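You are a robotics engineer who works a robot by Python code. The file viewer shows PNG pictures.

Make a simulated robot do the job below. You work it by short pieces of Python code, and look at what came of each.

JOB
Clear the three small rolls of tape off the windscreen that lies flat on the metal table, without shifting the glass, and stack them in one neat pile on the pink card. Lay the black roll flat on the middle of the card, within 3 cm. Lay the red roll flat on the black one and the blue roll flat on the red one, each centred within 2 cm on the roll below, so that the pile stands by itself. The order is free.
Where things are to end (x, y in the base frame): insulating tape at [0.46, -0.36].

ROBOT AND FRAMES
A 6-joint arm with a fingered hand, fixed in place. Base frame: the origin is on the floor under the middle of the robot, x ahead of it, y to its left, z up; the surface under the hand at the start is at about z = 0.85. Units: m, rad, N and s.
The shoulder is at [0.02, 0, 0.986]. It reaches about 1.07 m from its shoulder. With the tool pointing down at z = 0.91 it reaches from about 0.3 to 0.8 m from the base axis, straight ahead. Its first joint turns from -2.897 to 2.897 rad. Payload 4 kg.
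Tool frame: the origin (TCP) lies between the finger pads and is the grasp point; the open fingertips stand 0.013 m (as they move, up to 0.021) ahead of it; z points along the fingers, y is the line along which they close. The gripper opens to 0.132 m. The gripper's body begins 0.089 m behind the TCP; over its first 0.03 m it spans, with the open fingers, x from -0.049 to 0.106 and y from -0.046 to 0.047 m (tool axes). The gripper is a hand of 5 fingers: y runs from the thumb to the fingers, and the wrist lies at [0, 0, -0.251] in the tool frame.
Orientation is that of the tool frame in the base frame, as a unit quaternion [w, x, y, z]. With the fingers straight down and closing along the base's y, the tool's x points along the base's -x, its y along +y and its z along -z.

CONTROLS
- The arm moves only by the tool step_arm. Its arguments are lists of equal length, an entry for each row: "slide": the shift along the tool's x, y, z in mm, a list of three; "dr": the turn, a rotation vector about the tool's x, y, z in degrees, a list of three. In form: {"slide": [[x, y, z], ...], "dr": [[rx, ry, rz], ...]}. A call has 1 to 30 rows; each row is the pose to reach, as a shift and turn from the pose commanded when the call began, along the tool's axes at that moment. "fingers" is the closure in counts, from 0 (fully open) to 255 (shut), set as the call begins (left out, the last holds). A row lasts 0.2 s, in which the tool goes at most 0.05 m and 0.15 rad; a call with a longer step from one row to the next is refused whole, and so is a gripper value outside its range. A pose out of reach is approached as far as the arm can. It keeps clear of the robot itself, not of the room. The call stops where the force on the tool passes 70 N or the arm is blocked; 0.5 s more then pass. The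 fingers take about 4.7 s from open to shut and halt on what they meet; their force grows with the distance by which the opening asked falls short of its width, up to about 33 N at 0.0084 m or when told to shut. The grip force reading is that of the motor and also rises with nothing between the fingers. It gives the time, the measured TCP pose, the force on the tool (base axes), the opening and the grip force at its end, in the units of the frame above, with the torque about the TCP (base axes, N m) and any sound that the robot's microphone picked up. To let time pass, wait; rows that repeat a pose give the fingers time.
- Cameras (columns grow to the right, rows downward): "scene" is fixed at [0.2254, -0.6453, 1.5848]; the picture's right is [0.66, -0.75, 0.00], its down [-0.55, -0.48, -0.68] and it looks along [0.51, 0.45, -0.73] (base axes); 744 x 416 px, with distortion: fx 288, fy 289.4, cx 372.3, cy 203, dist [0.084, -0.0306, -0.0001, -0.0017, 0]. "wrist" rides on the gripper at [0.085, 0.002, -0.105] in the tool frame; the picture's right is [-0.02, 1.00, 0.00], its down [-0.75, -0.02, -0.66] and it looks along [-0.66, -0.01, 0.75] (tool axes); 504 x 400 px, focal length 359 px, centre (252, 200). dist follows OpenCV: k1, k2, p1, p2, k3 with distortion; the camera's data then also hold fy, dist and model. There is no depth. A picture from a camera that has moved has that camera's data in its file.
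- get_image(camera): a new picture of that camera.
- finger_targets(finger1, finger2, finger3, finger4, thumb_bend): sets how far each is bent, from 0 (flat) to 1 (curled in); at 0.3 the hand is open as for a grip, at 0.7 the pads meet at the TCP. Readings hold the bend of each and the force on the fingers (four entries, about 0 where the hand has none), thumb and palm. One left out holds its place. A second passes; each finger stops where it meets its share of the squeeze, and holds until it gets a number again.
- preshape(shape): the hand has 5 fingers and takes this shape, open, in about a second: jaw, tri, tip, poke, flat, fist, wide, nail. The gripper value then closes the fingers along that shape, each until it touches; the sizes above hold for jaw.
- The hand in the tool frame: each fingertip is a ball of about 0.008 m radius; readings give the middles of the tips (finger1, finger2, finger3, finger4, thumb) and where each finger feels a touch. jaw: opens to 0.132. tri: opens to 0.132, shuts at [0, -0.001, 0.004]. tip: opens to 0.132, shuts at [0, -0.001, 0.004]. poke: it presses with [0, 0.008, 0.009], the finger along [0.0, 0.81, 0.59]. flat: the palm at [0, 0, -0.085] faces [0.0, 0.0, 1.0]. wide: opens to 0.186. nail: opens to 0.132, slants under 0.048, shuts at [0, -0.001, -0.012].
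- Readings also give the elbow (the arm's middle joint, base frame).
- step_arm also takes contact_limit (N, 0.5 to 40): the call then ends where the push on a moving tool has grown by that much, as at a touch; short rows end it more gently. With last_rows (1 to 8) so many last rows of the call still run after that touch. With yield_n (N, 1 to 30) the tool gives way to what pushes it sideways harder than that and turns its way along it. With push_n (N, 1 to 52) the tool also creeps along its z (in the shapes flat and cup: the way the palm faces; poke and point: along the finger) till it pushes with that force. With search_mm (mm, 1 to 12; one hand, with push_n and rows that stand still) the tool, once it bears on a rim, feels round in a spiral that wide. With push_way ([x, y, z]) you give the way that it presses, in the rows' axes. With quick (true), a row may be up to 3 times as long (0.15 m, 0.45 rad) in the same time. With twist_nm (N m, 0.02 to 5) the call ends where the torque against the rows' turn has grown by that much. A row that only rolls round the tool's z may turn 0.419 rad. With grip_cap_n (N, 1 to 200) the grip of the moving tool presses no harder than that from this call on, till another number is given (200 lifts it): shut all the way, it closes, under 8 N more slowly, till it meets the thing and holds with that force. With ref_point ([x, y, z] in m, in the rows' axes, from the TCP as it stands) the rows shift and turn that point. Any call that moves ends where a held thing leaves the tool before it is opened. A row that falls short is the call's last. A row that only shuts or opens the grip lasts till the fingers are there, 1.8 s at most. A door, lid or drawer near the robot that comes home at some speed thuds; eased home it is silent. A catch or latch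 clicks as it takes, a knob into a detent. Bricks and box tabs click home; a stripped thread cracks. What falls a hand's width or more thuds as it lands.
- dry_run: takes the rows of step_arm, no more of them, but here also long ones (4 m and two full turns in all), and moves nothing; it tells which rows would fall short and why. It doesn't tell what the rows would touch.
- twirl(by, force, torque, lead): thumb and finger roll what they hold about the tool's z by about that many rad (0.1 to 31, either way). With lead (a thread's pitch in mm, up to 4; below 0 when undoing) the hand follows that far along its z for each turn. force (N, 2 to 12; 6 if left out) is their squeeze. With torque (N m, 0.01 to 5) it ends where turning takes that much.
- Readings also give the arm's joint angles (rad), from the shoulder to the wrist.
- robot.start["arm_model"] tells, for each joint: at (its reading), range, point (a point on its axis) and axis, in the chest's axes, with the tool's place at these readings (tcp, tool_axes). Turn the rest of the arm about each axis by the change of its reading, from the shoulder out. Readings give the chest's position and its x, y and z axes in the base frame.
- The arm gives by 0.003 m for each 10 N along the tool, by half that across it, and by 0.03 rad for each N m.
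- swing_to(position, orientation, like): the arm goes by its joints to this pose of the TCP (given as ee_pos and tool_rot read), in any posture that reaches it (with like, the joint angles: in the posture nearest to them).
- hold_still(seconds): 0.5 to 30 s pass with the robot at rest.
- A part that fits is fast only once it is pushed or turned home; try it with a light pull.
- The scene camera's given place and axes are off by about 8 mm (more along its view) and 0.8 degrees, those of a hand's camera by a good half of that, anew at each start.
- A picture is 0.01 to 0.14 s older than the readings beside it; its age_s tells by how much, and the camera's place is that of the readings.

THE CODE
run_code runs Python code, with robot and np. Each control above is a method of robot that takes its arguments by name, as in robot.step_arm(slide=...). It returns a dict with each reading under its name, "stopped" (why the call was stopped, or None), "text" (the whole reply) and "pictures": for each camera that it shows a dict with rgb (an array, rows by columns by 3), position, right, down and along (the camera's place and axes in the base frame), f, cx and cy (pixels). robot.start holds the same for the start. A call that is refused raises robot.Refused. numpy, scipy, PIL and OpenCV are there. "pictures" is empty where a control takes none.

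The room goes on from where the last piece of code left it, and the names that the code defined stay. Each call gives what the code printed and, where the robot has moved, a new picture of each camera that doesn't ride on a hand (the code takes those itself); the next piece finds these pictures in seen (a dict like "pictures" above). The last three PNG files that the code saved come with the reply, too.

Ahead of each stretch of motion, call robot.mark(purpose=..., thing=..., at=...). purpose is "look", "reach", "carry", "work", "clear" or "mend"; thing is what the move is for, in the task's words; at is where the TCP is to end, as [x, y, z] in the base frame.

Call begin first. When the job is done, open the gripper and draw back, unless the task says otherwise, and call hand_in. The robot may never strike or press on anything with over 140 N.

Request:
begin()

```text
The code runs in /workdir/runs/start0.
clock: 0.0
ee_pos: [0.3634, -0.1071, 1.2865]
tool_rot: [-0.001, 0.0, 1.0, 0.0]
contact_force: [0.5, -0.1, -0.7]
ft_torque: [0.04, 0.03, -0.01]
finger_gap: 0.1319
gripper_force: 0.2
shape: jaw
bend: [0.3, 0.3, 0.3, 0.3, 0.3]
finger forces: [0.1, 0.0, 0.1, 0.0, 0.1, 0.1]
fingertips: [[0.0347, 0.0746, 0.005], [0.0126, 0.0742, 0.0048], [-0.0121, 0.0732, 0.0046], [-0.0341, 0.0739, 0.0053], [0.0002, -0.0764, 0.003]]
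joint angles: [0.302, -0.061, 0.0, 1.473, -0.007, 1.728, -1.866]
elbow: [0.0324, -0.0031, 1.4431]
chest position: [0.0005, -0.001, 0.9846]
chest axes: [[1.0, 0.0, 0.0], [0.0, 1.0, 0.0], [0.0, 0.0, 1.0]]
at 0 s; pictures: scene
```

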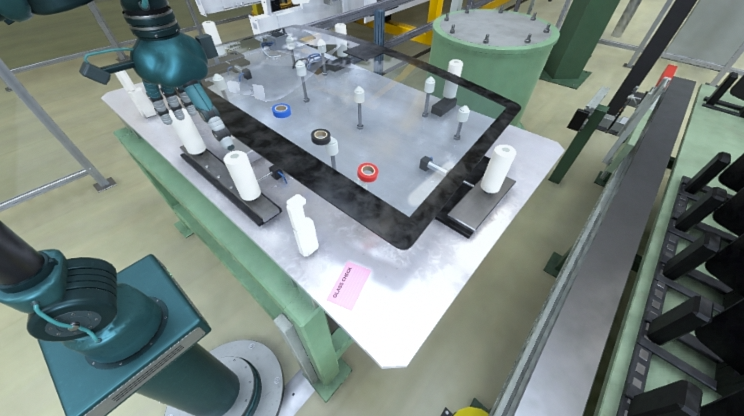

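```python
from PIL import Image
import cv2
s=robot.start
for k,v in s.items():
    if k!='pictures': print(k, v)
p=s['pictures']['scene']
print({k:v for k,v in p.items() if k!='rgb'})
im=Image.fromarray(p['rgb']); im.crop((180,40,540,340)).resize((1440,1200),Image.LANCZOS).save('a.png')
w=robot.get_image(camera='wrist')
print(w.keys())
pw=w['pictures']['wrist']
print({k:v for k,v in pw.items() if k!='rgb'})
Image.fromarray(pw['rgb']).resize((1008,800),Image.LANCZOS).save('w.png')
```

```text
stopped None
text clock: 0.0
ee_pos: [0.3634, -0.1071, 1.2865]
tool_rot: [-0.001, 0.0, 1.0, 0.0]
contact_force: [0.5, -0.1, -0.7]
ft_torque: [0.04, 0.03, -0.01]
finger_gap: 0.1319
gripper_force: 0.2
shape: jaw
bend: [0.3, 0.3, 0.3, 0.3, 0.3]
finger forces: [0.1, 0.0, 0.1, 0.0, 0.1, 0.1]
fingertips: [[0.0347, 0.0746, 0.005], [0.0126, 0.0742, 0.0048], [-0.0121, 0.0732, 0.0046], [-0.0341, 0.0739, 0.0053], [0.0002, -0.0764, 0.003]]
joint angles: [0.302, -0.061, 0.0, 1.473, -0.007, 1.728, -1.866]
elbow: [0.0324, -0.0031, 1.4431]
chest position: [0.0005, -0.001, 0.9846]
chest axes: [[1.0, 0.0, 0.0], [0.0, 1.0, 0.0], [0.0, 0.0, 1.0]]
clock 0.0
ee_pos [0.3634, -0.1071, 1.2865]
tool_rot [-0.001, 0.0, 1.0, 0.0]
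contact_force [0.5, -0.1, -0.7]
ft_torque [0.04, 0.03, -0.01]
finger_gap 0.1319
gripper_force 0.2
shape jaw
bend [0.3, 0.3, 0.3, 0.3, 0.3]
finger forces [0.1, 0.0, 0.1, 0.0, 0.1, 0.1]
fingertips [[0.0347, 0.0746, 0.005], [0.0126, 0.0742, 0.0048], [-0.0121, 0.0732, 0.0046], [-0.0341, 0.0739, 0.0053], [0.0002, -0.0764, 0.003]]
joint angles [0.302, -0.061, 0.0, 1.473, -0.007, 1.728, -1.866]
elbow [0.0324, -0.0031, 1.4431]
chest position [0.0005, -0.001, 0.9846]
chest axes [[1.0, 0.0, 0.0], [0.0, 1.0, 0.0], [0.0, 0.0, 1.0]]
arm_model {'at': [0.30194, -0.06056, 0.0, 1.47288, -0.00716, 1.72857, -1.86558], 'range': [[-2.86234, 2.86234], [-1.46608, 2.05949], [0.0, 0.0], [0.03491, 2.56563], [-1.46608, 1.46608], [-2.00713, 2.00713], [-3.00197, 3.00197]], 'point': [[0.02, 0.0, -0.1761], [0.02, 0.0, 0.0], [0.0121, 0.0025, 0.1362], [0.0322, -0.0038, 0.4563], [0.2837, -0.0821, 0.5393], [0.3631, -0.1062, 0.5526], [0.3631, -0.1063, 0.4826]], 'axis': [[0.0, 0.0, -1.0], [0.2974, 0.9548, 0.0], [0.0, 0.0, 0.0], [0.2974, 0.9548, 0.0], [0.1507, -0.0469, -0.9875], [0.2906, 0.9568, -0.0011], [0.0003, -0.0013, -1.0]], 'slides': [False, False, False, False, False, False, False], 'tcp': [0.3632, -0.1066, 0.3012], 'tool_axes': [[-1.0, 0.0, -0.0003], [0.0, 1.0, -0.0013], [0.0003, -0.0013, -1.0]]}
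{'position': array([ 0.2254, -0.6453,  1.5848]), 'right': array([ 0.6577, -0.7533,  0.    ]), 'down': array([-0.5499, -0.4801, -0.6834]), 'along': array([ 0.5148,  0.4495, -0.73  ]), 'f': 288.0, 'cx': 372.3, 'cy': 203.0, 'fy': 289.4, 'dist': array([ 0.084 , -0.0306, -0.0001, -0.0017,  0.    ]), 'model': 'radial', 'age_s': 0.052}
dict_keys(['stopped', 'text', 'taken', 'pictures'])
{'position': array([ 0.2779, -0.1054,  1.3903]), 'right': array([ 0.0214,  0.9998, -0.0026]), 'down': array([ 0.7522, -0.0144,  0.6588]), 'along': array([ 0.6586, -0.016 , -0.7523]), 'f': 359.3, 'cx': 252.0, 'cy': 200.0, 'age_s': 0.022}
at 0 s; pictures: a.png, w.png
```

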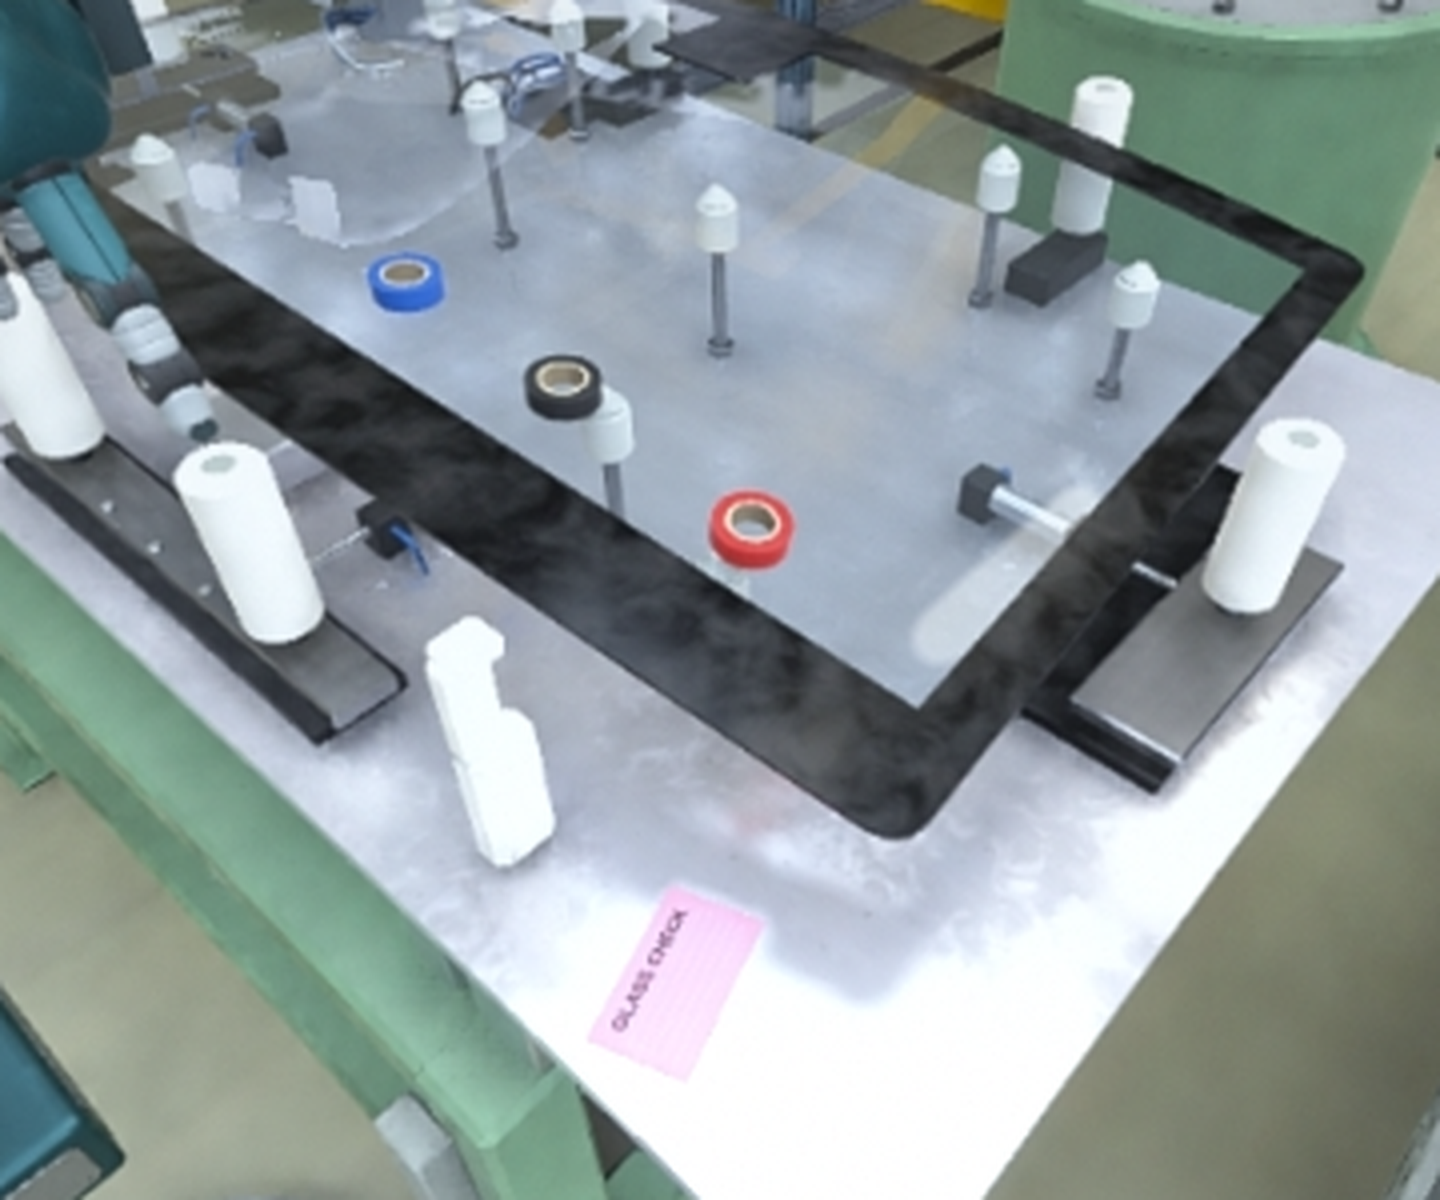

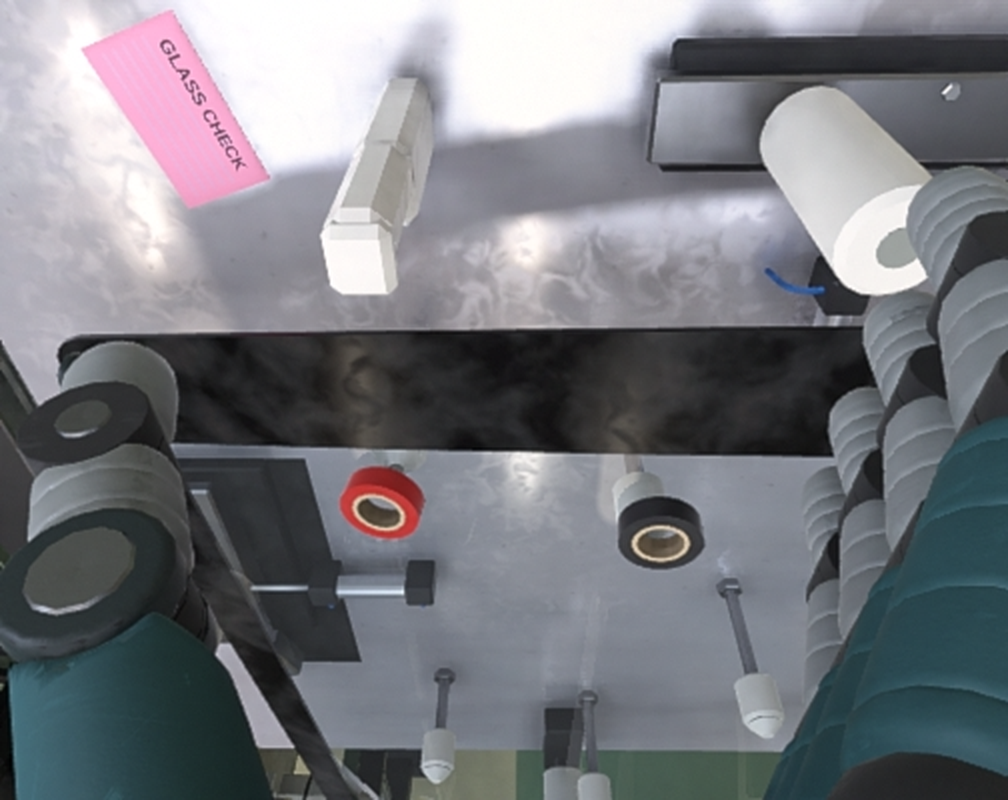

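```python
from scipy.spatial.transform import Rotation as R
def ray(p,u,v):
    if 'dist' in p:
        K=np.array([[p['f'],0,p['cx']],[0,p.get('fy',p['f']),p['cy']],[0,0,1]])
        x,y=cv2.undistortPoints(np.array([[[u,v]]],float),K,np.array(p['dist'])).ravel()
    else:
        x,y=(u-p['cx'])/p['f'],(v-p['cy'])/p['f']
    d=x*np.array(p['right'])+y*np.array(p['down'])+np.array(p['along'])
    return np.array(p['position']),d/np.linalg.norm(d)
def onz(p,u,v,z):
    o,d=ray(p,u,v); return o+d*(z-o[2])/d[2]
def proj(p,X):
    X=np.atleast_2d(X)-np.array(p['position'])
    c=np.stack([X@np.array(p['right']),X@np.array(p['down']),X@np.array(p['along'])],1)
    K=np.array([[p['f'],0,p['cx']],[0,p.get('fy',p['f']),p['cy']],[0,0,1]])
    return cv2.projectPoints(c,np.zeros(3),np.zeros(3),K,np.array(p.get('dist',np.zeros(5)),float))[0].reshape(-1,2)
def tri(*rs):
    A=np.zeros((3,3));b=np.zeros(3)
    for o,d in rs:
        M=np.eye(3)-np.outer(d,d);A+=M;b+=M@o
    X=np.linalg.solve(A,b)
    return X,[float(np.linalg.norm(np.cross(X-o,d))) for o,d in rs]
S0=p;W0=pw
def sc(x,y): return (180+x/4-0.5,40+y/4-0.5)
def wc(x,y): return (x/2-.5,y/2-.5)
pairs={'red':((752,518),(380,511)),'black':((563,376),(661,543)),'post':((220,463),(897,247)),
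'c1':((677,886),(270,178)),'c2':((765,922),(191,208)),'c3':((688,1080),(82,49)),'c4':((587,1041),(171,11)),'stop':((465,635),(360,265)),
'pin':((717,187),(765,737)),'pinb':((720,347),(729,587)),'pin2':((1140,263),(437,782)),'pin2b':((1108,390),(445,677))}
np.set_printoptions(precision=4,suppress=True)
for k,(a,b) in pairs.items():
    print(k,tri(ray(S0,*sc(*a)),ray(W0,*wc(*b))))
def crop(p,box,s,name):
    im=Image.fromarray(p['rgb']).crop(box); im.resize((im.width*s,im.height*s),Image.BICUBIC).save(name)
crop(S0,(260,90,400,200),10,'a.png')
crop(W0,(150,210,370,300),7,'w.png')
```

```text
red (array([ 0.7014, -0.21  ,  1.0362]), [0.003023114290000523, 0.003023114290000555])
black (array([0.713 , 0.001 , 1.0587]), [0.0016821320794153352, 0.0016821320794153708])
post (array([0.4689, 0.0907, 1.0639]), [0.004622785632618813, 0.004622785632618863])
c1 (array([ 0.5175, -0.296 ,  0.8534]), [0.0043199223594091165, 0.004319922359409192])
c2 (array([ 0.5383, -0.3643,  0.8559]), [0.002652175382149162, 0.0026521753821493834])
c3 (array([ 0.4197, -0.402 ,  0.8587]), [0.00423151983036277, 0.004231519830362884])
c4 (array([ 0.3968, -0.3334,  0.8566]), [0.0030770347027589758, 0.0030770347027590686])
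stop (array([ 0.4679, -0.1829,  1.0753]), [0.005172897937467272, 0.005172897937467458])
pin (array([1.0571, 0.1535, 1.0466]), [0.0028590927249494812, 0.0028590927249491933])
pinb (array([1.0591, 0.1597, 0.8596]), [0.0012437157000943005, 0.0012437157000943972])
pin2 (array([ 1.2676, -0.2173,  1.0095]), [0.003060836799549841, 0.003060836799549719])
pin2b (array([ 1.2715, -0.2167,  0.8625]), [0.0031632796873103546, 0.0031632796873105806])
at 0 s; pictures: a.png, w.png
```

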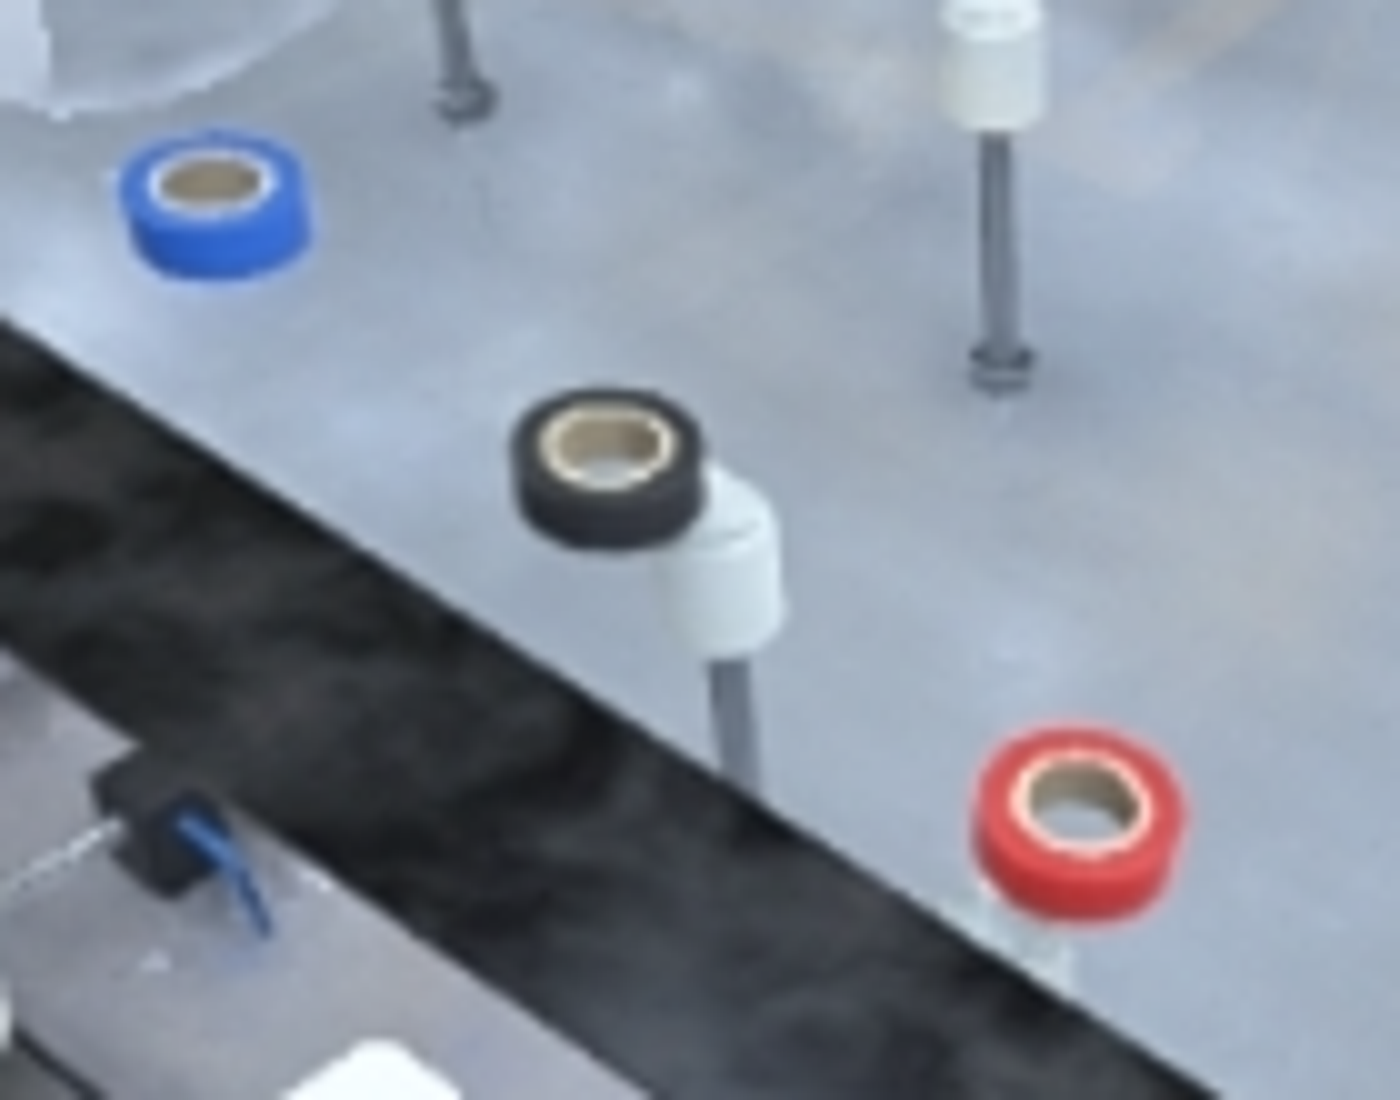

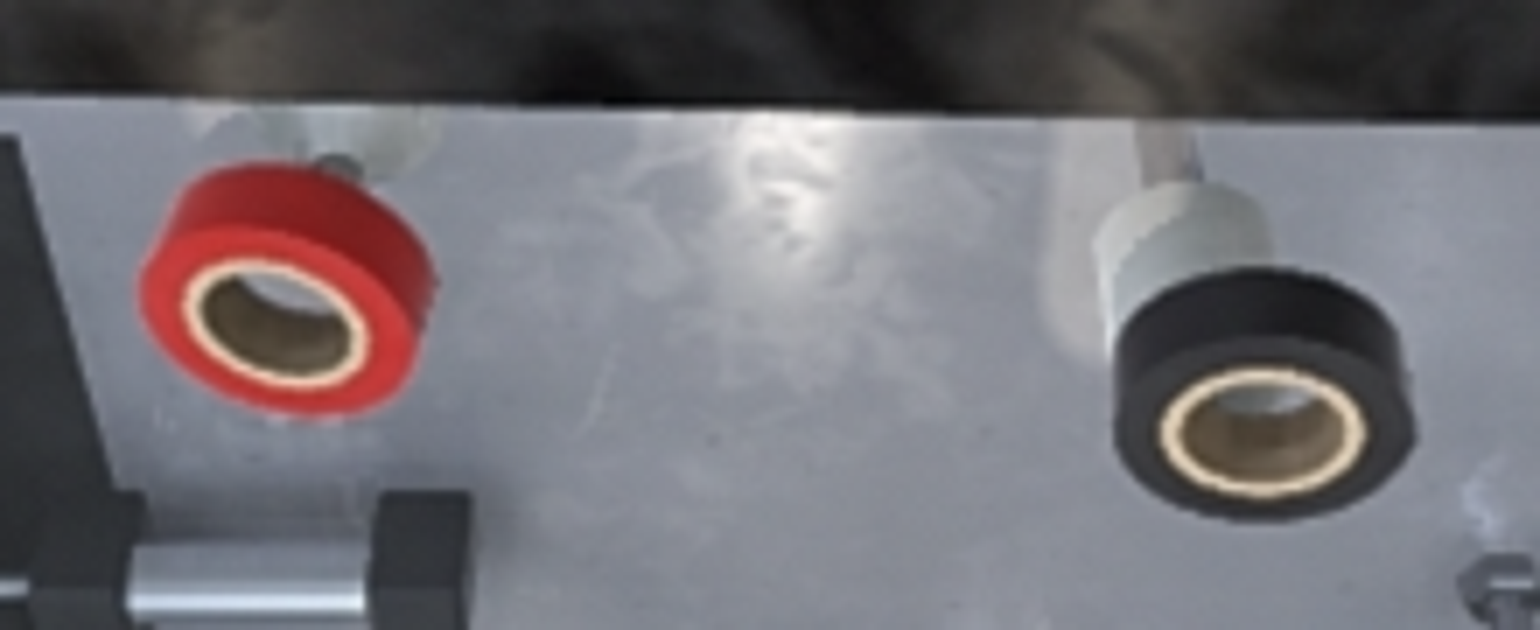

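```python
from scipy.optimize import least_squares
from scipy.ndimage import map_coordinates, gaussian_filter
from PIL import ImageDraw
def frame(n):
    n=np.array(n,float);n/=np.linalg.norm(n)
    a=np.array([1.,0,0]);a=a-n*(a@n);a/=np.linalg.norm(a)
    return a,np.cross(n,a),n
TH=np.linspace(0,2*np.pi,48,endpoint=False)
def circ(c,n,r,dz=0,th=TH):
    a,b,n=frame(n)
    return c+n*dz+r*(np.outer(np.cos(th),a)+np.outer(np.sin(th),b))
def contours(p,c,n,ro,rc,h):
    # list of (kind, thetas)
    a,b,n=frame(n); o=np.array(p['position'])
    rad=np.outer(np.cos(TH),a)+np.outer(np.sin(TH),b)
    v=o-(c+ro*rad); v/=np.linalg.norm(v,axis=1)[:,None]
    f=(v*rad).sum(1)
    return [('top',TH[f<-0.03]),('bot',TH[f>0.1]),('core',TH)]
def cpts(kind,th,c,n,ro,rc,h):
    return {'top':lambda:circ(c,n,ro,0,th),'bot':lambda:circ(c,n,ro,-h,th),'core':lambda:circ(c,n,rc,0,th)}[kind]()
def edges(p,c,n,ro,rc,h,rng=2.5):
    img=p['rgb'].astype(float); out=[]
    for kind,th in contours(p,c,n,ro,rc,h):
        if len(th)==0: continue
        q=proj(p,cpts(kind,th,c,n,ro,rc,h)); q2=proj(p,cpts(kind,th+1e-3,c,n,ro,rc,h))
        t=q2-q;t/=np.linalg.norm(t,axis=1)[:,None]; nn=np.stack([t[:,1],-t[:,0]],1)
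        cc=proj(p,c-(frame(n)[2]*h if kind=='bot' else 0))[0]
        nn*=np.sign(((q-cc)*nn).sum(1))[:,None]
        ss=np.arange(-rng,rng+.01,0.1)
        E=[];N=[];T=[]
        for qi,ni,ti in zip(q,nn,th):
            if not(3<qi[0]<img.shape[1]-4 and 3<qi[1]<img.shape[0]-4): continue
            def samp(s):
                P=qi+np.outer(s,ni); return np.stack([map_coordinates(img[...,k],[P[:,1],P[:,0]],order=1) for k in range(3)],1)
            d=samp(ss+.6)-samp(ss-.6)
            g=-d[:,1] if kind=='core' else np.linalg.norm(d,axis=1)
            i=g.argmax()
            if 0<i<len(ss)-1 and g[i]>15:
                m=(abs(ss-ss[i])<.8); wt=np.clip(g[m]-.6*g[i],0,None); s0=(ss[m]*wt).sum()/wt.sum()
                E.append(qi+s0*ni);N.append(ni);T.append(ti)
        if E: out.append((kind,np.array(T),np.array(E),np.array(N)))
    return out
def eres(p,ed,c,n,ro,rc,h):
    return np.concatenate([((proj(p,cpts(k,T,c,n,ro,rc,h))-E)*N).sum(1) for k,T,E,N in ed])
def fit1(p,c0,x0=(0,0,.0315,.021,.024),rng=2.5,it=4):
    # fixed range along the view
    o=np.array(p['position']);d=(c0-o)/np.linalg.norm(c0-o);a,b,_=frame(d)
    x=np.r_[0,0,x0]
    un=lambda x:(c0+a*x[0]+b*x[1],[x[2],x[3],1],*x[4:])
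    for i in range(it):
        ed=edges(p,*un(x),rng=rng)
        r=least_squares(lambda x:eres(p,ed,*un(x)),x,loss='soft_l1',f_scale=.3,x_scale=[.001,.001,.03,.03,.001,.001,.001]);x=r.x
    return un(x),np.std(r.fun),len(r.fun)
def overlay(p,ms,box,s,name):
    im=Image.fromarray(p['rgb']).crop(box); im=im.resize((im.width*s,im.height*s),Image.BICUBIC);D=ImageDraw.Draw(im)
    for m in ms:
        for k,th in contours(p,*m):
            if len(th):
                for q in proj(p,cpts(k,th,*m)):
                    x,y=(q+.5-box[:2])*s; D.ellipse([x-1.5,y-1.5,x+1.5,y+1.5],fill=(0,255,0))
    im.save(name)
ms=[];mw=[]
for k,z,a,b in [('red',1.036,(1082,802),(276,322)),('black',1.0587,(607,445),(1263,431)),('blue',1.07,(212,183),None)]:
    m=fit1(S0,onz(S0,260+a[0]/10-.5,90+a[1]/10-.5,z),x0=(0,-.1,.0315,.021,.024),rng=1.5);print(k,'S',m);ms.append(m[0])
    if b:
        m=fit1(W0,onz(W0,150+b[0]/7-.5,210+b[1]/7-.5,z),x0=(0,-.1,.0315,.021,.024));print(k,'W',m);mw.append(m[0])
overlay(S0,ms,(260,90,400,200),10,'a.png');overlay(W0,mw,(150,210,370,300),7,'w.png')
crop(S0,(60,0,280,180),6,'h.png')
for z in (.95,.97,.99,1.01,1.03):
    print(z,onz(S0,*sc(880,836),z),onz(W0,*wc(75,338),z),'|',onz(S0,*sc(600,640),z),onz(W0,*wc(500,330),z))
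```

```text
red S ((array([ 0.7035, -0.2101,  1.0359]), [np.float64(-0.005835449897209119), np.float64(-0.17581203714817378), 1], np.float64(0.029446225840307205), np.float64(0.02105146497108207), np.float64(0.01964418469406611)), np.float64(0.12139437150084356), 93)
red W ((array([ 0.6986, -0.211 ,  1.0365]), [np.float64(-0.010800111804780774), np.float64(-0.16638982880591885), 1], np.float64(0.03018138980308357), np.float64(0.02080450251808243), np.float64(0.019281984869289493)), np.float64(0.1579864219972045), 93)
black S ((array([0.7132, 0.0008, 1.0585]), [np.float64(-0.009214680603427594), np.float64(-0.10351200649200762), 1], np.float64(0.03011826926611974), np.float64(0.021275874112864936), np.float64(0.01812264195201447)), np.float64(0.12152125948421834), 93)
black W ((array([ 0.7108, -0.0002,  1.0592]), [np.float64(-0.009594762232063337), np.float64(-0.098779959281056), 1], np.float64(0.030974919654427755), np.float64(0.021104045337135176), np.float64(0.019042394837480315)), np.float64(0.1298471809907298), 93)
blue S ((array([0.718 , 0.2045, 1.0696]), [np.float64(-0.0415951643166446), np.float64(-0.09924776602611625), 1], np.float64(0.030415571775624685), np.float64(0.02159891648671298), np.float64(0.017267503093335492)), np.float64(0.2212416174756341), 80)
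0.95 [ 0.5974 -0.4154  0.95  ] [ 0.5937 -0.4392  0.95  ] | [ 0.5983 -0.1467  0.95  ] [ 0.5926 -0.117   0.95  ]
0.97 [ 0.5856 -0.4227  0.97  ] [ 0.5793 -0.4241  0.97  ] | [ 0.5865 -0.1624  0.97  ] [ 0.5783 -0.1165  0.97  ]
0.99 [ 0.5739 -0.4299  0.99  ] [ 0.565  -0.4089  0.99  ] | [ 0.5748 -0.1781  0.99  ] [ 0.564  -0.1159  0.99  ]
1.01 [ 0.5622 -0.4371  1.01  ] [ 0.5506 -0.3937  1.01  ] | [ 0.563  -0.1938  1.01  ] [ 0.5497 -0.1154  1.01  ]
1.03 [ 0.5505 -0.4444  1.03  ] [ 0.5363 -0.3786  1.03  ] | [ 0.5513 -0.2095  1.03  ] [ 0.5354 -0.1149  1.03  ]
at 0 s; pictures: a.png, w.png, h.png
```

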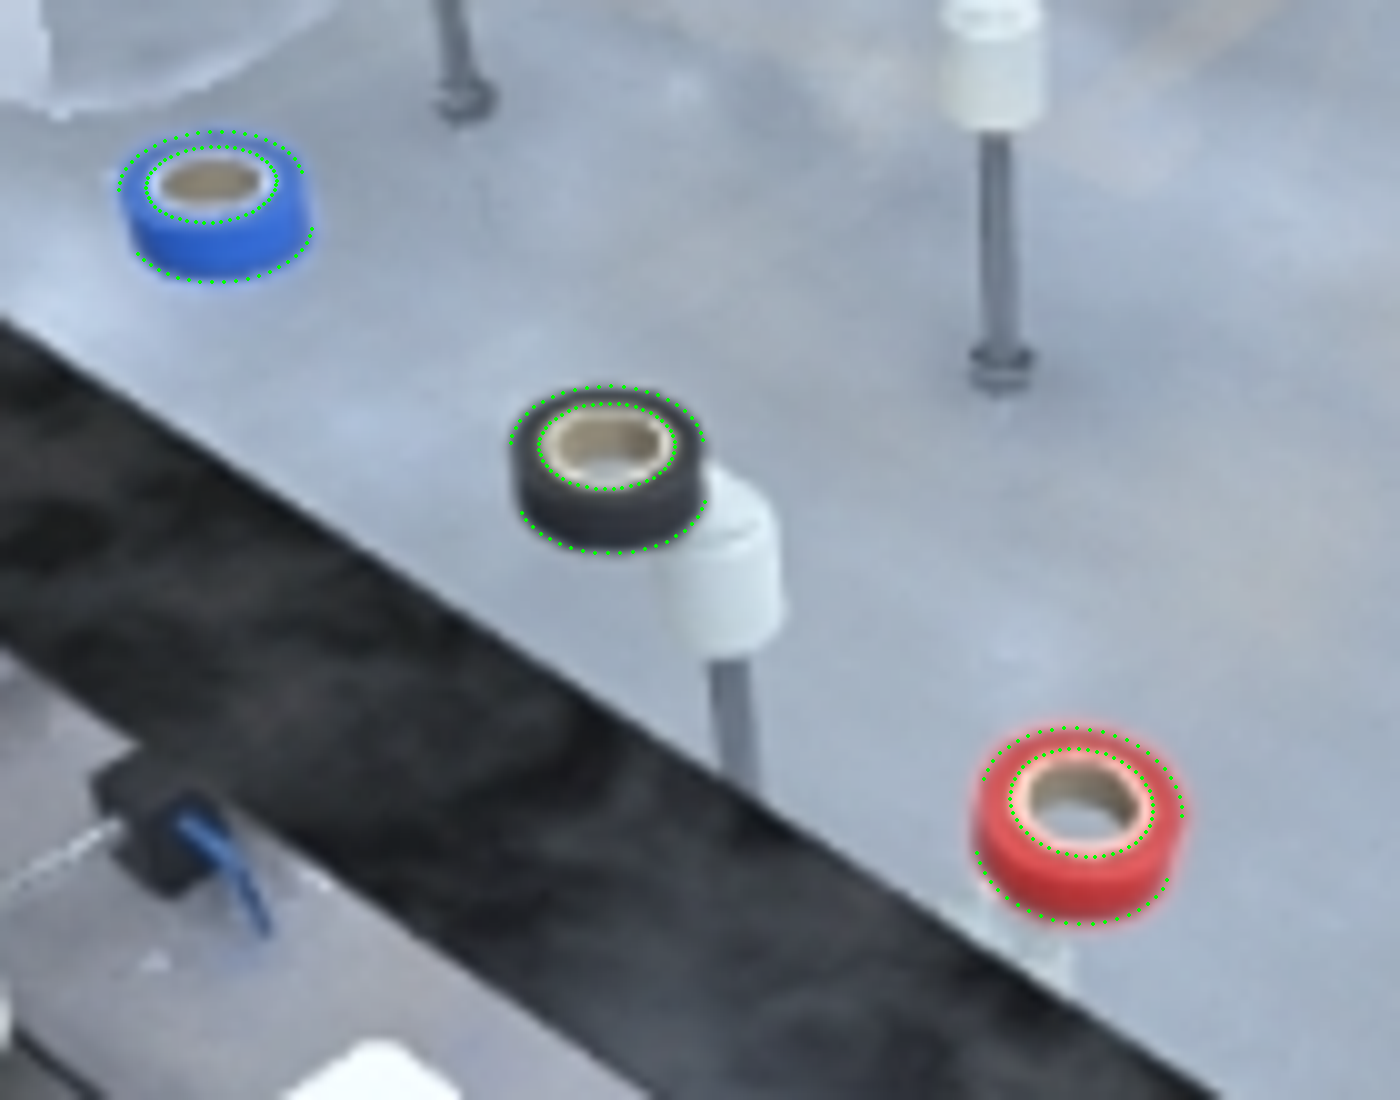

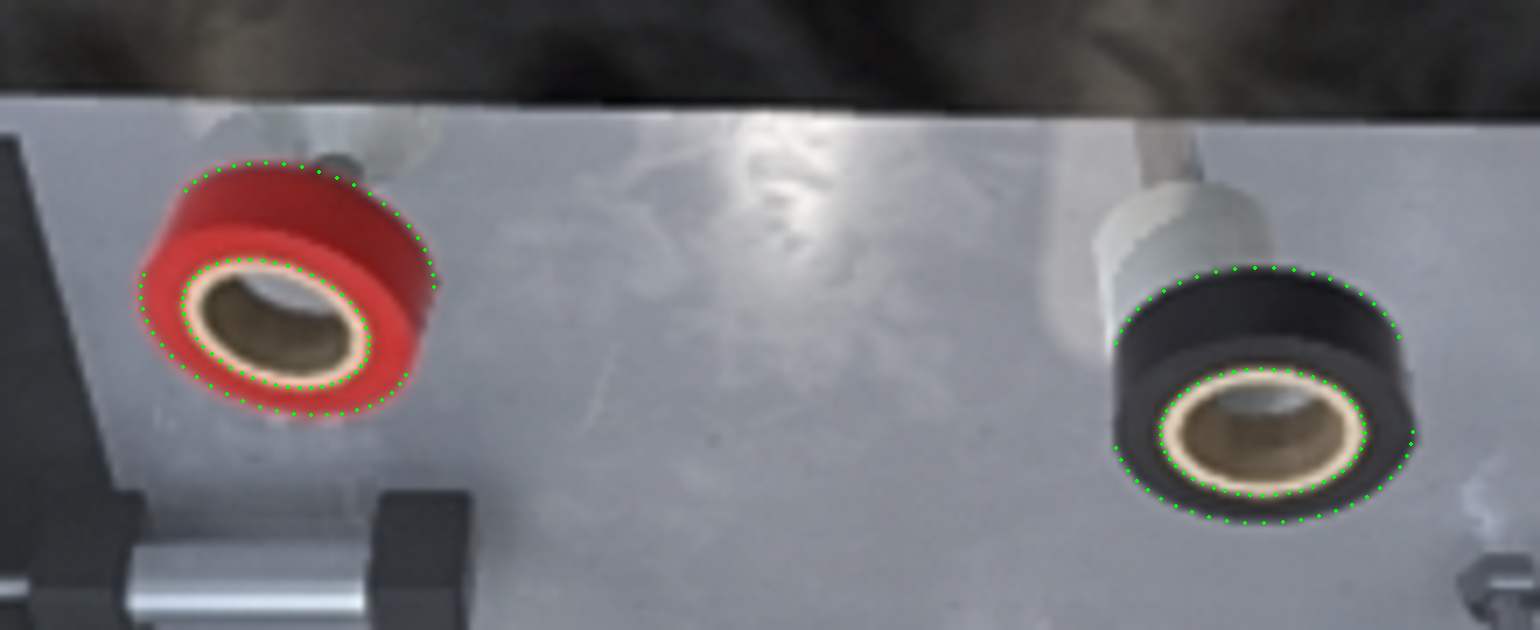

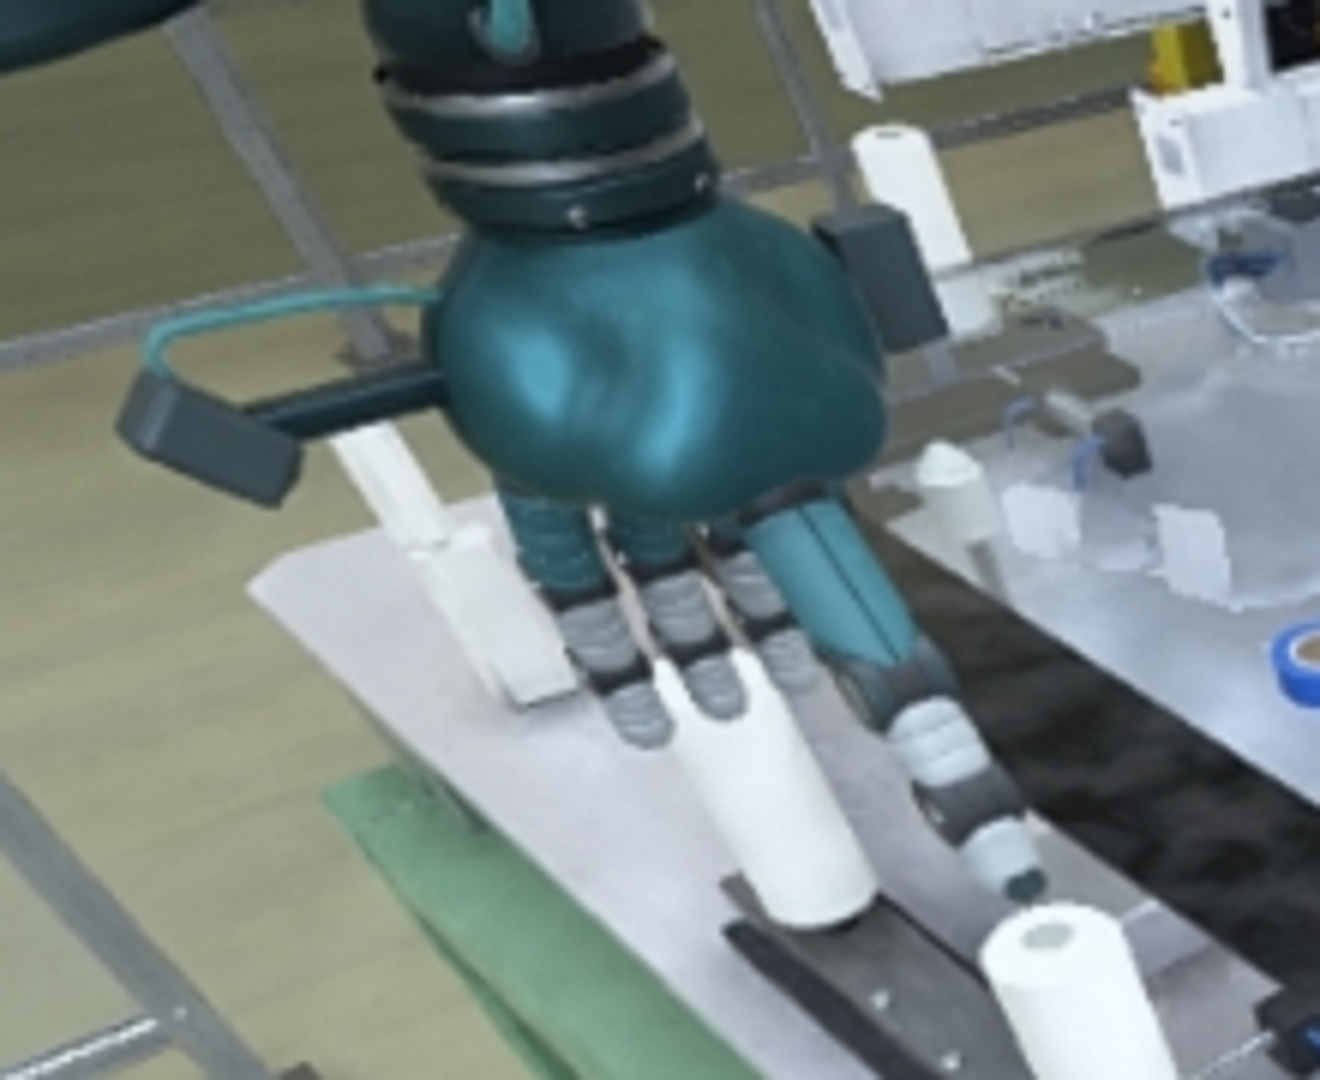

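```python
def q2R(q): return R.from_quat([q[1],q[2],q[3],q[0]])
cmdP=np.array(s['ee_pos']);cmdR=q2R(s['tool_rot'])
def toolR(n=(0,0,1),yaw=0,lean=0):
    n=np.array(n,float);n/=np.linalg.norm(n); z=-n
    y=np.array([-np.sin(np.radians(yaw)),np.cos(np.radians(yaw)),0]);y-=z*(y@z);y/=np.linalg.norm(y)
    M=R.from_matrix(np.stack([np.cross(y,z),y,z],1))
    return M*R.from_rotvec([0,-np.radians(lean),0])   # lean>0: fingers point outward
def rows(poses):
    return dict(slide=[(cmdR.inv().apply(np.array(P)-cmdP)*1000).tolist() for P,Q in poses],dr=[np.degrees((cmdR.inv()*Q).as_rotvec()).tolist() for P,Q in poses])
print(toolR(lean=10).as_matrix())
for nm,c,n in [('black',(.712,0,1.059),(-.01,-.1,1)),('red',(.70,-.21,1.036),(-.01,-.17,1)),('blue',(.718,.205,1.072),(-.01,-.03,1)),('card',(.46,-.36,.87),(0,0,1))]:
    for up in (0,.03,.06,.1):
        for lean in (0,5,10):
            r=robot.dry_run(**rows([(np.array(c)+[0,0,up],toolR(n,0,lean))]))
            print(nm,up,lean,r['text'][:230].replace('\n',' | '))
for t in [(.085,0,-.105),(-.085,0,-.105),(-.06,0,-.12),(-.05,.05,-.105),(0,-.0764,.003),(.0347,.0746,.005),(.012,.0746,.005),(-.012,.0746,.005)]:
    print(t,(proj(S0,cmdP+cmdR.apply(t))[0]+.5-[60,0])*6,(proj(W0,cmdP+cmdR.apply(t))[0]+.5)*2)
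```

```text
pose) | fingertips at the last pose, as now bent (base frame): [[0.667, -0.135, 1.
red 0.03 0 every row is in reach | fingertips at the last pose, as now bent (base frame): [[0.665, -0.136, 1.074], [0.688, -0.136, 1.074], [0.712, -0.136, 1.075], [0.735, -0.136, 1.075], [0.7, -0.284, 1.052]]
red 0.03 5 would fall short: row 1 (row 1: joint 6 at its end (1 is at the shoulder); short by 0.243 m and 0.122 rad; another posture of the arm reaches the last pose) | fingertips at the last pose, as now bent (base frame): [[0.666, -0.135, 1
red 0.03 10 would fall short: row 1 (row 1: joint 6 at its end (1 is at the shoulder); short by 0.289 m and 0.192 rad; no clear posture reaches the last pose from here; it does with the tool turned by [-0.262, 0.0, -0.052] rad about the base 
red 0.06 0 every row is in reach | fingertips at the last pose, as now bent (base frame): [[0.665, -0.136, 1.104], [0.688, -0.136, 1.104], [0.712, -0.136, 1.105], [0.735, -0.136, 1.105], [0.7, -0.284, 1.082]]
red 0.06 5 every row is in reach | fingertips at the last pose, as now bent (base frame): [[0.666, -0.135, 1.101], [0.689, -0.136, 1.103], [0.712, -0.136, 1.106], [0.735, -0.136, 1.108], [0.701, -0.284, 1.082]]
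red 0.06 10 would fall short: row 1 (row 1: joint 6 at its end (1 is at the shoulder); short by 0.245 m and 0.157 rad; another posture of the arm reaches the last pose) | fingertips at the last pose, as now bent (base frame): [[0.667, -0.135, 1
red 0.1 0 would fall short: row 1 (row 1: joint 5 at its end (1 is at the shoulder); short by 0.021 m and 0.017 rad; no clear posture reaches the last pose from here; it does with the tool turned by [0.0, -0.524, -0.087] rad about the base 
red 0.1 5 every row is in reach | fingertips at the last pose, as now bent (base frame): [[0.666, -0.135, 1.141], [0.688, -0.136, 1.143], [0.712, -0.136, 1.146], [0.735, -0.136, 1.148], [0.701, -0.284, 1.122]]
red 0.1 10 every row is in reach | fingertips at the last pose, as now bent (base frame): [[0.666, -0.135, 1.138], [0.689, -0.136, 1.142], [0.713, -0.136, 1.147], [0.735, -0.137, 1.151], [0.701, -0.284, 1.122]]
blue 0 0 every row is in reach | fingertips at the last pose, as now bent (base frame): [[0.683, 0.279, 1.069], [0.706, 0.279, 1.07], [0.73, 0.279, 1.07], [0.753, 0.279, 1.07], [0.718, 0.129, 1.067]]
blue 0 5 would fall short: row 1 (row 1: joint 4 at its end (1 is at the shoulder); short by 0.283 m and 0.07 rad; another posture of the arm reaches the last pose) | fingertips at the last pose, as now bent (base frame): [[0.684, 0.279, 1.0
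blue 0 10 would fall short: row 1 (row 1: joint 4 at its end (1 is at the shoulder); short by 0.355 m and 0.14 rad; another posture of the arm reaches the last pose) | fingertips at the last pose, as now bent (base frame): [[0.685, 0.28, 1.06
blue 0.03 0 every row is in reach | fingertips at the last pose, as now bent (base frame): [[0.683, 0.279, 1.099], [0.706, 0.279, 1.1], [0.73, 0.279, 1.1], [0.753, 0.279, 1.1], [0.718, 0.129, 1.097]]
blue 0.03 5 every row is in reach | fingertips at the last pose, as now bent (base frame): [[0.684, 0.279, 1.096], [0.707, 0.279, 1.099], [0.731, 0.279, 1.101], [0.754, 0.279, 1.103], [0.719, 0.129, 1.097]]
blue 0.03 10 would fall short: row 1 (row 1: joint 4 at its end (1 is at the shoulder); short by 0.289 m and 0.122 rad; another posture of the arm reaches the last pose) | fingertips at the last pose, as now bent (base frame): [[0.685, 0.28, 1.0
blue 0.06 0 would fall short: row 1 (row 1: the arm is stretched; short by 0.014 m and 0.0 rad; no clear posture reaches the last pose from here; it does with the tool turned by [0.367, -0.367, 0.0] rad about the base axes) | fingertips at the 
blue 0.06 5 every row is in reach | fingertips at the last pose, as now bent (base frame): [[0.684, 0.28, 1.126], [0.707, 0.279, 1.129], [0.731, 0.279, 1.131], [0.753, 0.279, 1.133], [0.718, 0.129, 1.127]]
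blue 0.06 10 every row is in reach | fingertips at the last pose, as now bent (base frame): [[0.685, 0.28, 1.123], [0.707, 0.28, 1.128], [0.731, 0.279, 1.132], [0.753, 0.279, 1.136], [0.719, 0.129, 1.127]]
blue 0.1 0 would fall short: row 1 (row 1: joint 5 at its end (1 is at the shoulder); short by 0.046 m and 0.0 rad; no clear posture reaches the last pose from here; it does with the tool turned by [0.367, -0.367, 0.0] rad about the base axe
blue 0.1 5 would fall short: row 1 (row 1: the arm is stretched; short by 0.017 m and 0.0 rad; no clear posture reaches the last pose from here; it does with the tool turned by [0.367, -0.367, 0.017] rad about the base axes) | fingertips at th
blue 0.1 10 would fall short: row 1 (row 1: the arm can't take that pose from this posture; short by 0.107 m and 0.035 rad; another posture of the arm reaches the last pose) | fingertips at the last pose, as now bent (base frame): [[0.685, 0.28
card 0 0 every row is in reach | fingertips at the last pose, as now bent (base frame): [[0.426, -0.286, 0.866], [0.449, -0.286, 0.866], [0.473, -0.286, 0.866], [0.496, -0.286, 0.866], [0.461, -0.436, 0.868]]
card 0 5 every row is in reach | fingertips at the last pose, as now bent (base frame): [[0.426, -0.286, 0.863], [0.449, -0.286, 0.865], [0.473, -0.286, 0.867], [0.496, -0.286, 0.869], [0.461, -0.436, 0.868]]
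card 0 10 would fall short: row 1 (row 1: the arm can't take that pose from this posture; short by 0.441 m and 0.157 rad; another posture of the arm reaches the last pose) | fingertips at the last pose, as now bent (base frame): [[0.427, -0.2
card 0.03 0 every row is in reach | fingertips at the last pose, as now bent (base frame): [[0.426, -0.286, 0.896], [0.449, -0.286, 0.896], [0.473, -0.286, 0.896], [0.496, -0.286, 0.896], [0.461, -0.436, 0.898]]
card 0.03 5 every row is in reach | fingertips at the last pose, as now bent (base frame): [[0.426, -0.286, 0.893], [0.449, -0.286, 0.895], [0.473, -0.286, 0.897], [0.496, -0.286, 0.899], [0.461, -0.436, 0.898]]
card 0.03 10 would fall short: row 1 (row 1: the arm can't take that pose from this posture; short by 0.411 m and 0.157 rad; another posture of the arm reaches the last pose) | fingertips at the last pose, as now bent (base frame): [[0.427, -0.2
card 0.06 0 every row is in reach | fingertips at the last pose, as now bent (base frame): [[0.426, -0.286, 0.926], [0.449, -0.286, 0.926], [0.473, -0.286, 0.926], [0.496, -0.286, 0.926], [0.461, -0.436, 0.928]]
card 0.06 5 every row is in reach | fingertips at the last pose, as now bent (base frame): [[0.426, -0.286, 0.923], [0.449, -0.286, 0.925], [0.473, -0.286, 0.927], [0.496, -0.286, 0.929], [0.461, -0.436, 0.928]]
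card 0.06 10 would fall short: row 1 (row 1: the arm can't take that pose from this posture; short by 0.39 m and 0.157 rad; another posture of the arm reaches the last pose) | fingertips at the last pose, as now bent (base frame): [[0.427, -0.28
card 0.1 0 every row is in reach | fingertips at the last pose, as now bent (base frame): [[0.425, -0.286, 0.966], [0.448, -0.286, 0.966], [0.472, -0.286, 0.966], [0.495, -0.286, 0.966], [0.46, -0.436, 0.968]]
card 0.1 5 every row is in reach | fingertips at the last pose, as now bent (base frame): [[0.426, -0.286, 0.963], [0.449, -0.286, 0.965], [0.473, -0.286, 0.967], [0.496, -0.286, 0.969], [0.461, -0.436, 0.968]]
card 0.1 10 would fall short: row 1 (row 1: the arm can't take that pose from this posture; short by 0.354 m and 0.157 rad; another posture of the arm reaches the last pose) | fingertips at the last pose, as now bent (base frame): [[0.427, -0.2
(0.085, 0, -0.105) [227.2139 525.4513] [ 2769.8812 -1559.3924]
(-0.085, 0, -0.105) [944.5896 320.7977] [ 517.5525 1231.7432]
(-0.06, 0, -0.12) [831.0463 284.6415] [ 516.795  1430.6992]
(-0.05, 0.05, -0.105) [728.0989 305.23  ] [ 924.082  1236.9264]
(0, -0.0764, 0.003) [963.191  893.8963] [109.086  375.3276]
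(0.0347, 0.0746, 0.005) [587.5151 748.3839] [972.7309 183.8289]
(0.012, 0.0746, 0.005) [665.3257 719.4237] [921.1336 303.9432]
(-0.012, 0.0746, 0.005) [743.669  690.2043] [878.1864 403.9206]
at 0 s; pictures: scene
```

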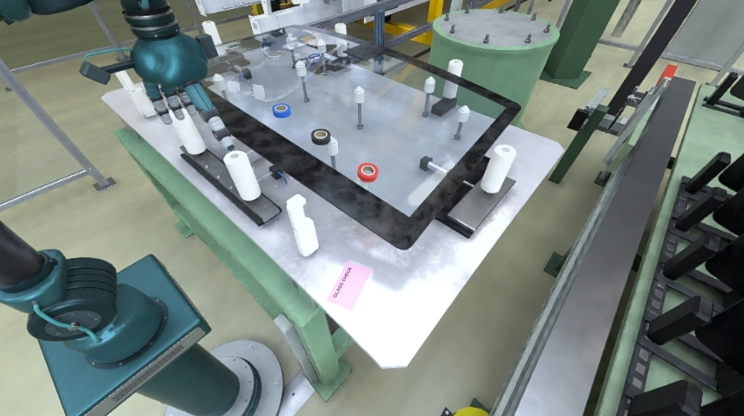

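```python
AM=s['arm_model'];q0=np.array(AM['at']);PT=np.array(AM['point']);AX=np.array(AM['axis']);RG=np.array(AM['range'])
CH=np.array([0,0,0.9855]);IDX=[0,1,3,4,5,6]
T0=np.array(AM['tool_axes']).T
def fk(q):
    P=np.array(AM['tcp']);M=R.from_matrix(T0)
    for i,j in reversed(list(enumerate(IDX))):
        r=R.from_rotvec(AX[j]/np.linalg.norm(AX[j])*(q[i]-q0[j]));P=PT[j]+r.apply(P-PT[j]);M=r*M
    return P+CH,M
def ik(P,Q,qi):
    def f(q):
        a,b=fk(q);return np.r_[a-P,.3*(b*Q.inv()).as_rotvec()]
    r=least_squares(f,np.clip(qi,RG[IDX,0]+1e-4,RG[IDX,1]-1e-4),bounds=(RG[IDX,0],RG[IDX,1]),xtol=1e-7,ftol=1e-9)
    return r.x,np.linalg.norm(r.fun)
for nm,c,n in [('black',(.712,0,1.059),(-.01,-.1,1)),('red',(.70,-.21,1.036),(-.01,-.17,1)),('blue',(.718,.205,1.072),(-.01,-.03,1)),('card',(.46,-.36,.87),(0,0,1))]:
    for up in (0,.03,.06):
      for fr in (1,.5):
        for lean in (0,-3):
            qv,_=ik(np.array(c)+[0,0,up],toolR(),np.array([-np.arctan2(c[1],c[0]),.8,.6,0,1.7,-1.57]))
            q,e=ik(np.array(c)+[0,0,up],toolR((n[0],n[1]*fr,1),0,lean),qv)
            if nm!='card' or (fr==1 and lean==0):print(nm,up,fr,lean,q.round(2),round(e,4))
```

```text
black 0 1 0 [ 0.12  0.76  0.88 -0.76  1.44 -0.93] 0.0099
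black 0 1 -3 [ 0.1   0.75  0.9  -0.69  1.47 -0.98] 0.0207
black 0 0.5 0 [ 0.09  0.76  0.87 -0.6   1.49 -1.06] 0.0024
black 0 0.5 -3 [ 0.06  0.76  0.88 -0.47  1.52 -1.17] 0.012
black 0.03 1 0 [-0.05  0.83  0.63  0.81  1.71 -2.33] 0.0
black 0.03 1 -3 [-0.03  0.84  0.62  0.58  1.75 -2.12] 0.0
black 0.03 0.5 0 [-0.06  0.8   0.7   0.68  1.65 -2.19] 0.0
black 0.03 0.5 -3 [-0.03  0.81  0.69  0.4   1.7  -1.94] 0.0
black 0.06 1 0 [-0.03  0.81  0.59  0.57  1.76 -2.1 ] 0.0
black 0.06 1 -3 [-0.01  0.85  0.52  0.38  1.84 -1.94] 0.0
black 0.06 0.5 0 [-0.03  0.77  0.66  0.38  1.7  -1.92] 0.0
black 0.06 0.5 -3 [-0.01  0.82  0.57  0.22  1.8  -1.78] 0.0
red 0 1 0 [ 0.44  0.82  0.85 -0.87  1.4  -1.14] 0.0287
red 0 1 -3 [ 0.42  0.81  0.87 -0.77  1.44 -1.22] 0.0376
red 0 0.5 0 [ 0.39  0.82  0.83 -0.65  1.47 -1.32] 0.0131
red 0 0.5 -3 [ 0.36  0.82  0.83 -0.46  1.52 -1.48] 0.02
red 0.03 1 0 [ 0.28  0.95  0.45  0.67  1.84 -2.51] 0.0
red 0.03 1 -3 [ 0.3   0.99  0.37  0.47  1.9  -2.33] 0.0
red 0.03 0.5 0 [ 0.26  0.89  0.57  0.62  1.72 -2.45] 0.0
red 0.03 0.5 -3 [ 0.28  0.91  0.54  0.36  1.77 -2.21] 0.0
red 0.06 1 0 [ 0.3   0.98  0.3   0.47  1.94 -2.32] 0.0
red 0.06 1 -3 [ 0.31  1.02  0.22  0.35  2.01 -2.21] 0.0052
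red 0.06 0.5 0 [ 0.28  0.89  0.49  0.4   1.79 -2.24] 0.0
red 0.06 0.5 -3 [ 0.3   0.96  0.33  0.2   1.92 -2.07] 0.0
blue 0 1 0 [-0.31  0.88  0.59  0.29  1.66 -1.55] 0.0
blue 0 1 -3 [-0.29  0.95  0.43  0.19  1.79 -1.46] 0.0
blue 0 0.5 0 [-0.3   0.87  0.61  0.14  1.65 -1.41] 0.0
blue 0 0.5 -3 [-0.29  0.95  0.43  0.12  1.8  -1.4 ] 0.0
blue 0.03 1 0 [-0.29  0.92  0.41  0.12  1.8  -1.39] 0.0
blue 0.03 1 -3 [-0.28  1.02  0.2   0.11  1.95 -1.39] 0.0055
blue 0.03 0.5 0 [-0.29  0.93  0.4   0.05  1.81 -1.33] 0.0
blue 0.03 0.5 -3 [-0.28  1.02  0.2   0.07  1.95 -1.35] 0.006
blue 0.06 1 0 [-0.29  0.98  0.2   0.07  1.93 -1.35] 0.0075
blue 0.06 1 -3 [-0.28  0.98  0.2   0.1   1.96 -1.38] 0.0166
blue 0.06 0.5 0 [-0.29  0.98  0.2   0.03  1.93 -1.31] 0.0082
blue 0.06 0.5 -3 [-0.28  0.98  0.2   0.06  1.96 -1.35] 0.0172
card 0 1 0 [ 0.69  0.59  1.76 -0.    0.8  -2.26] 0.0
card 0.03 1 0 [ 0.69  0.55  1.73 -0.    0.86 -2.26] 0.0
card 0.06 1 0 [ 0.69  0.51  1.7  -0.    0.93 -2.26] 0.0
at 0 s; pictures: none, as the robot has not moved
```

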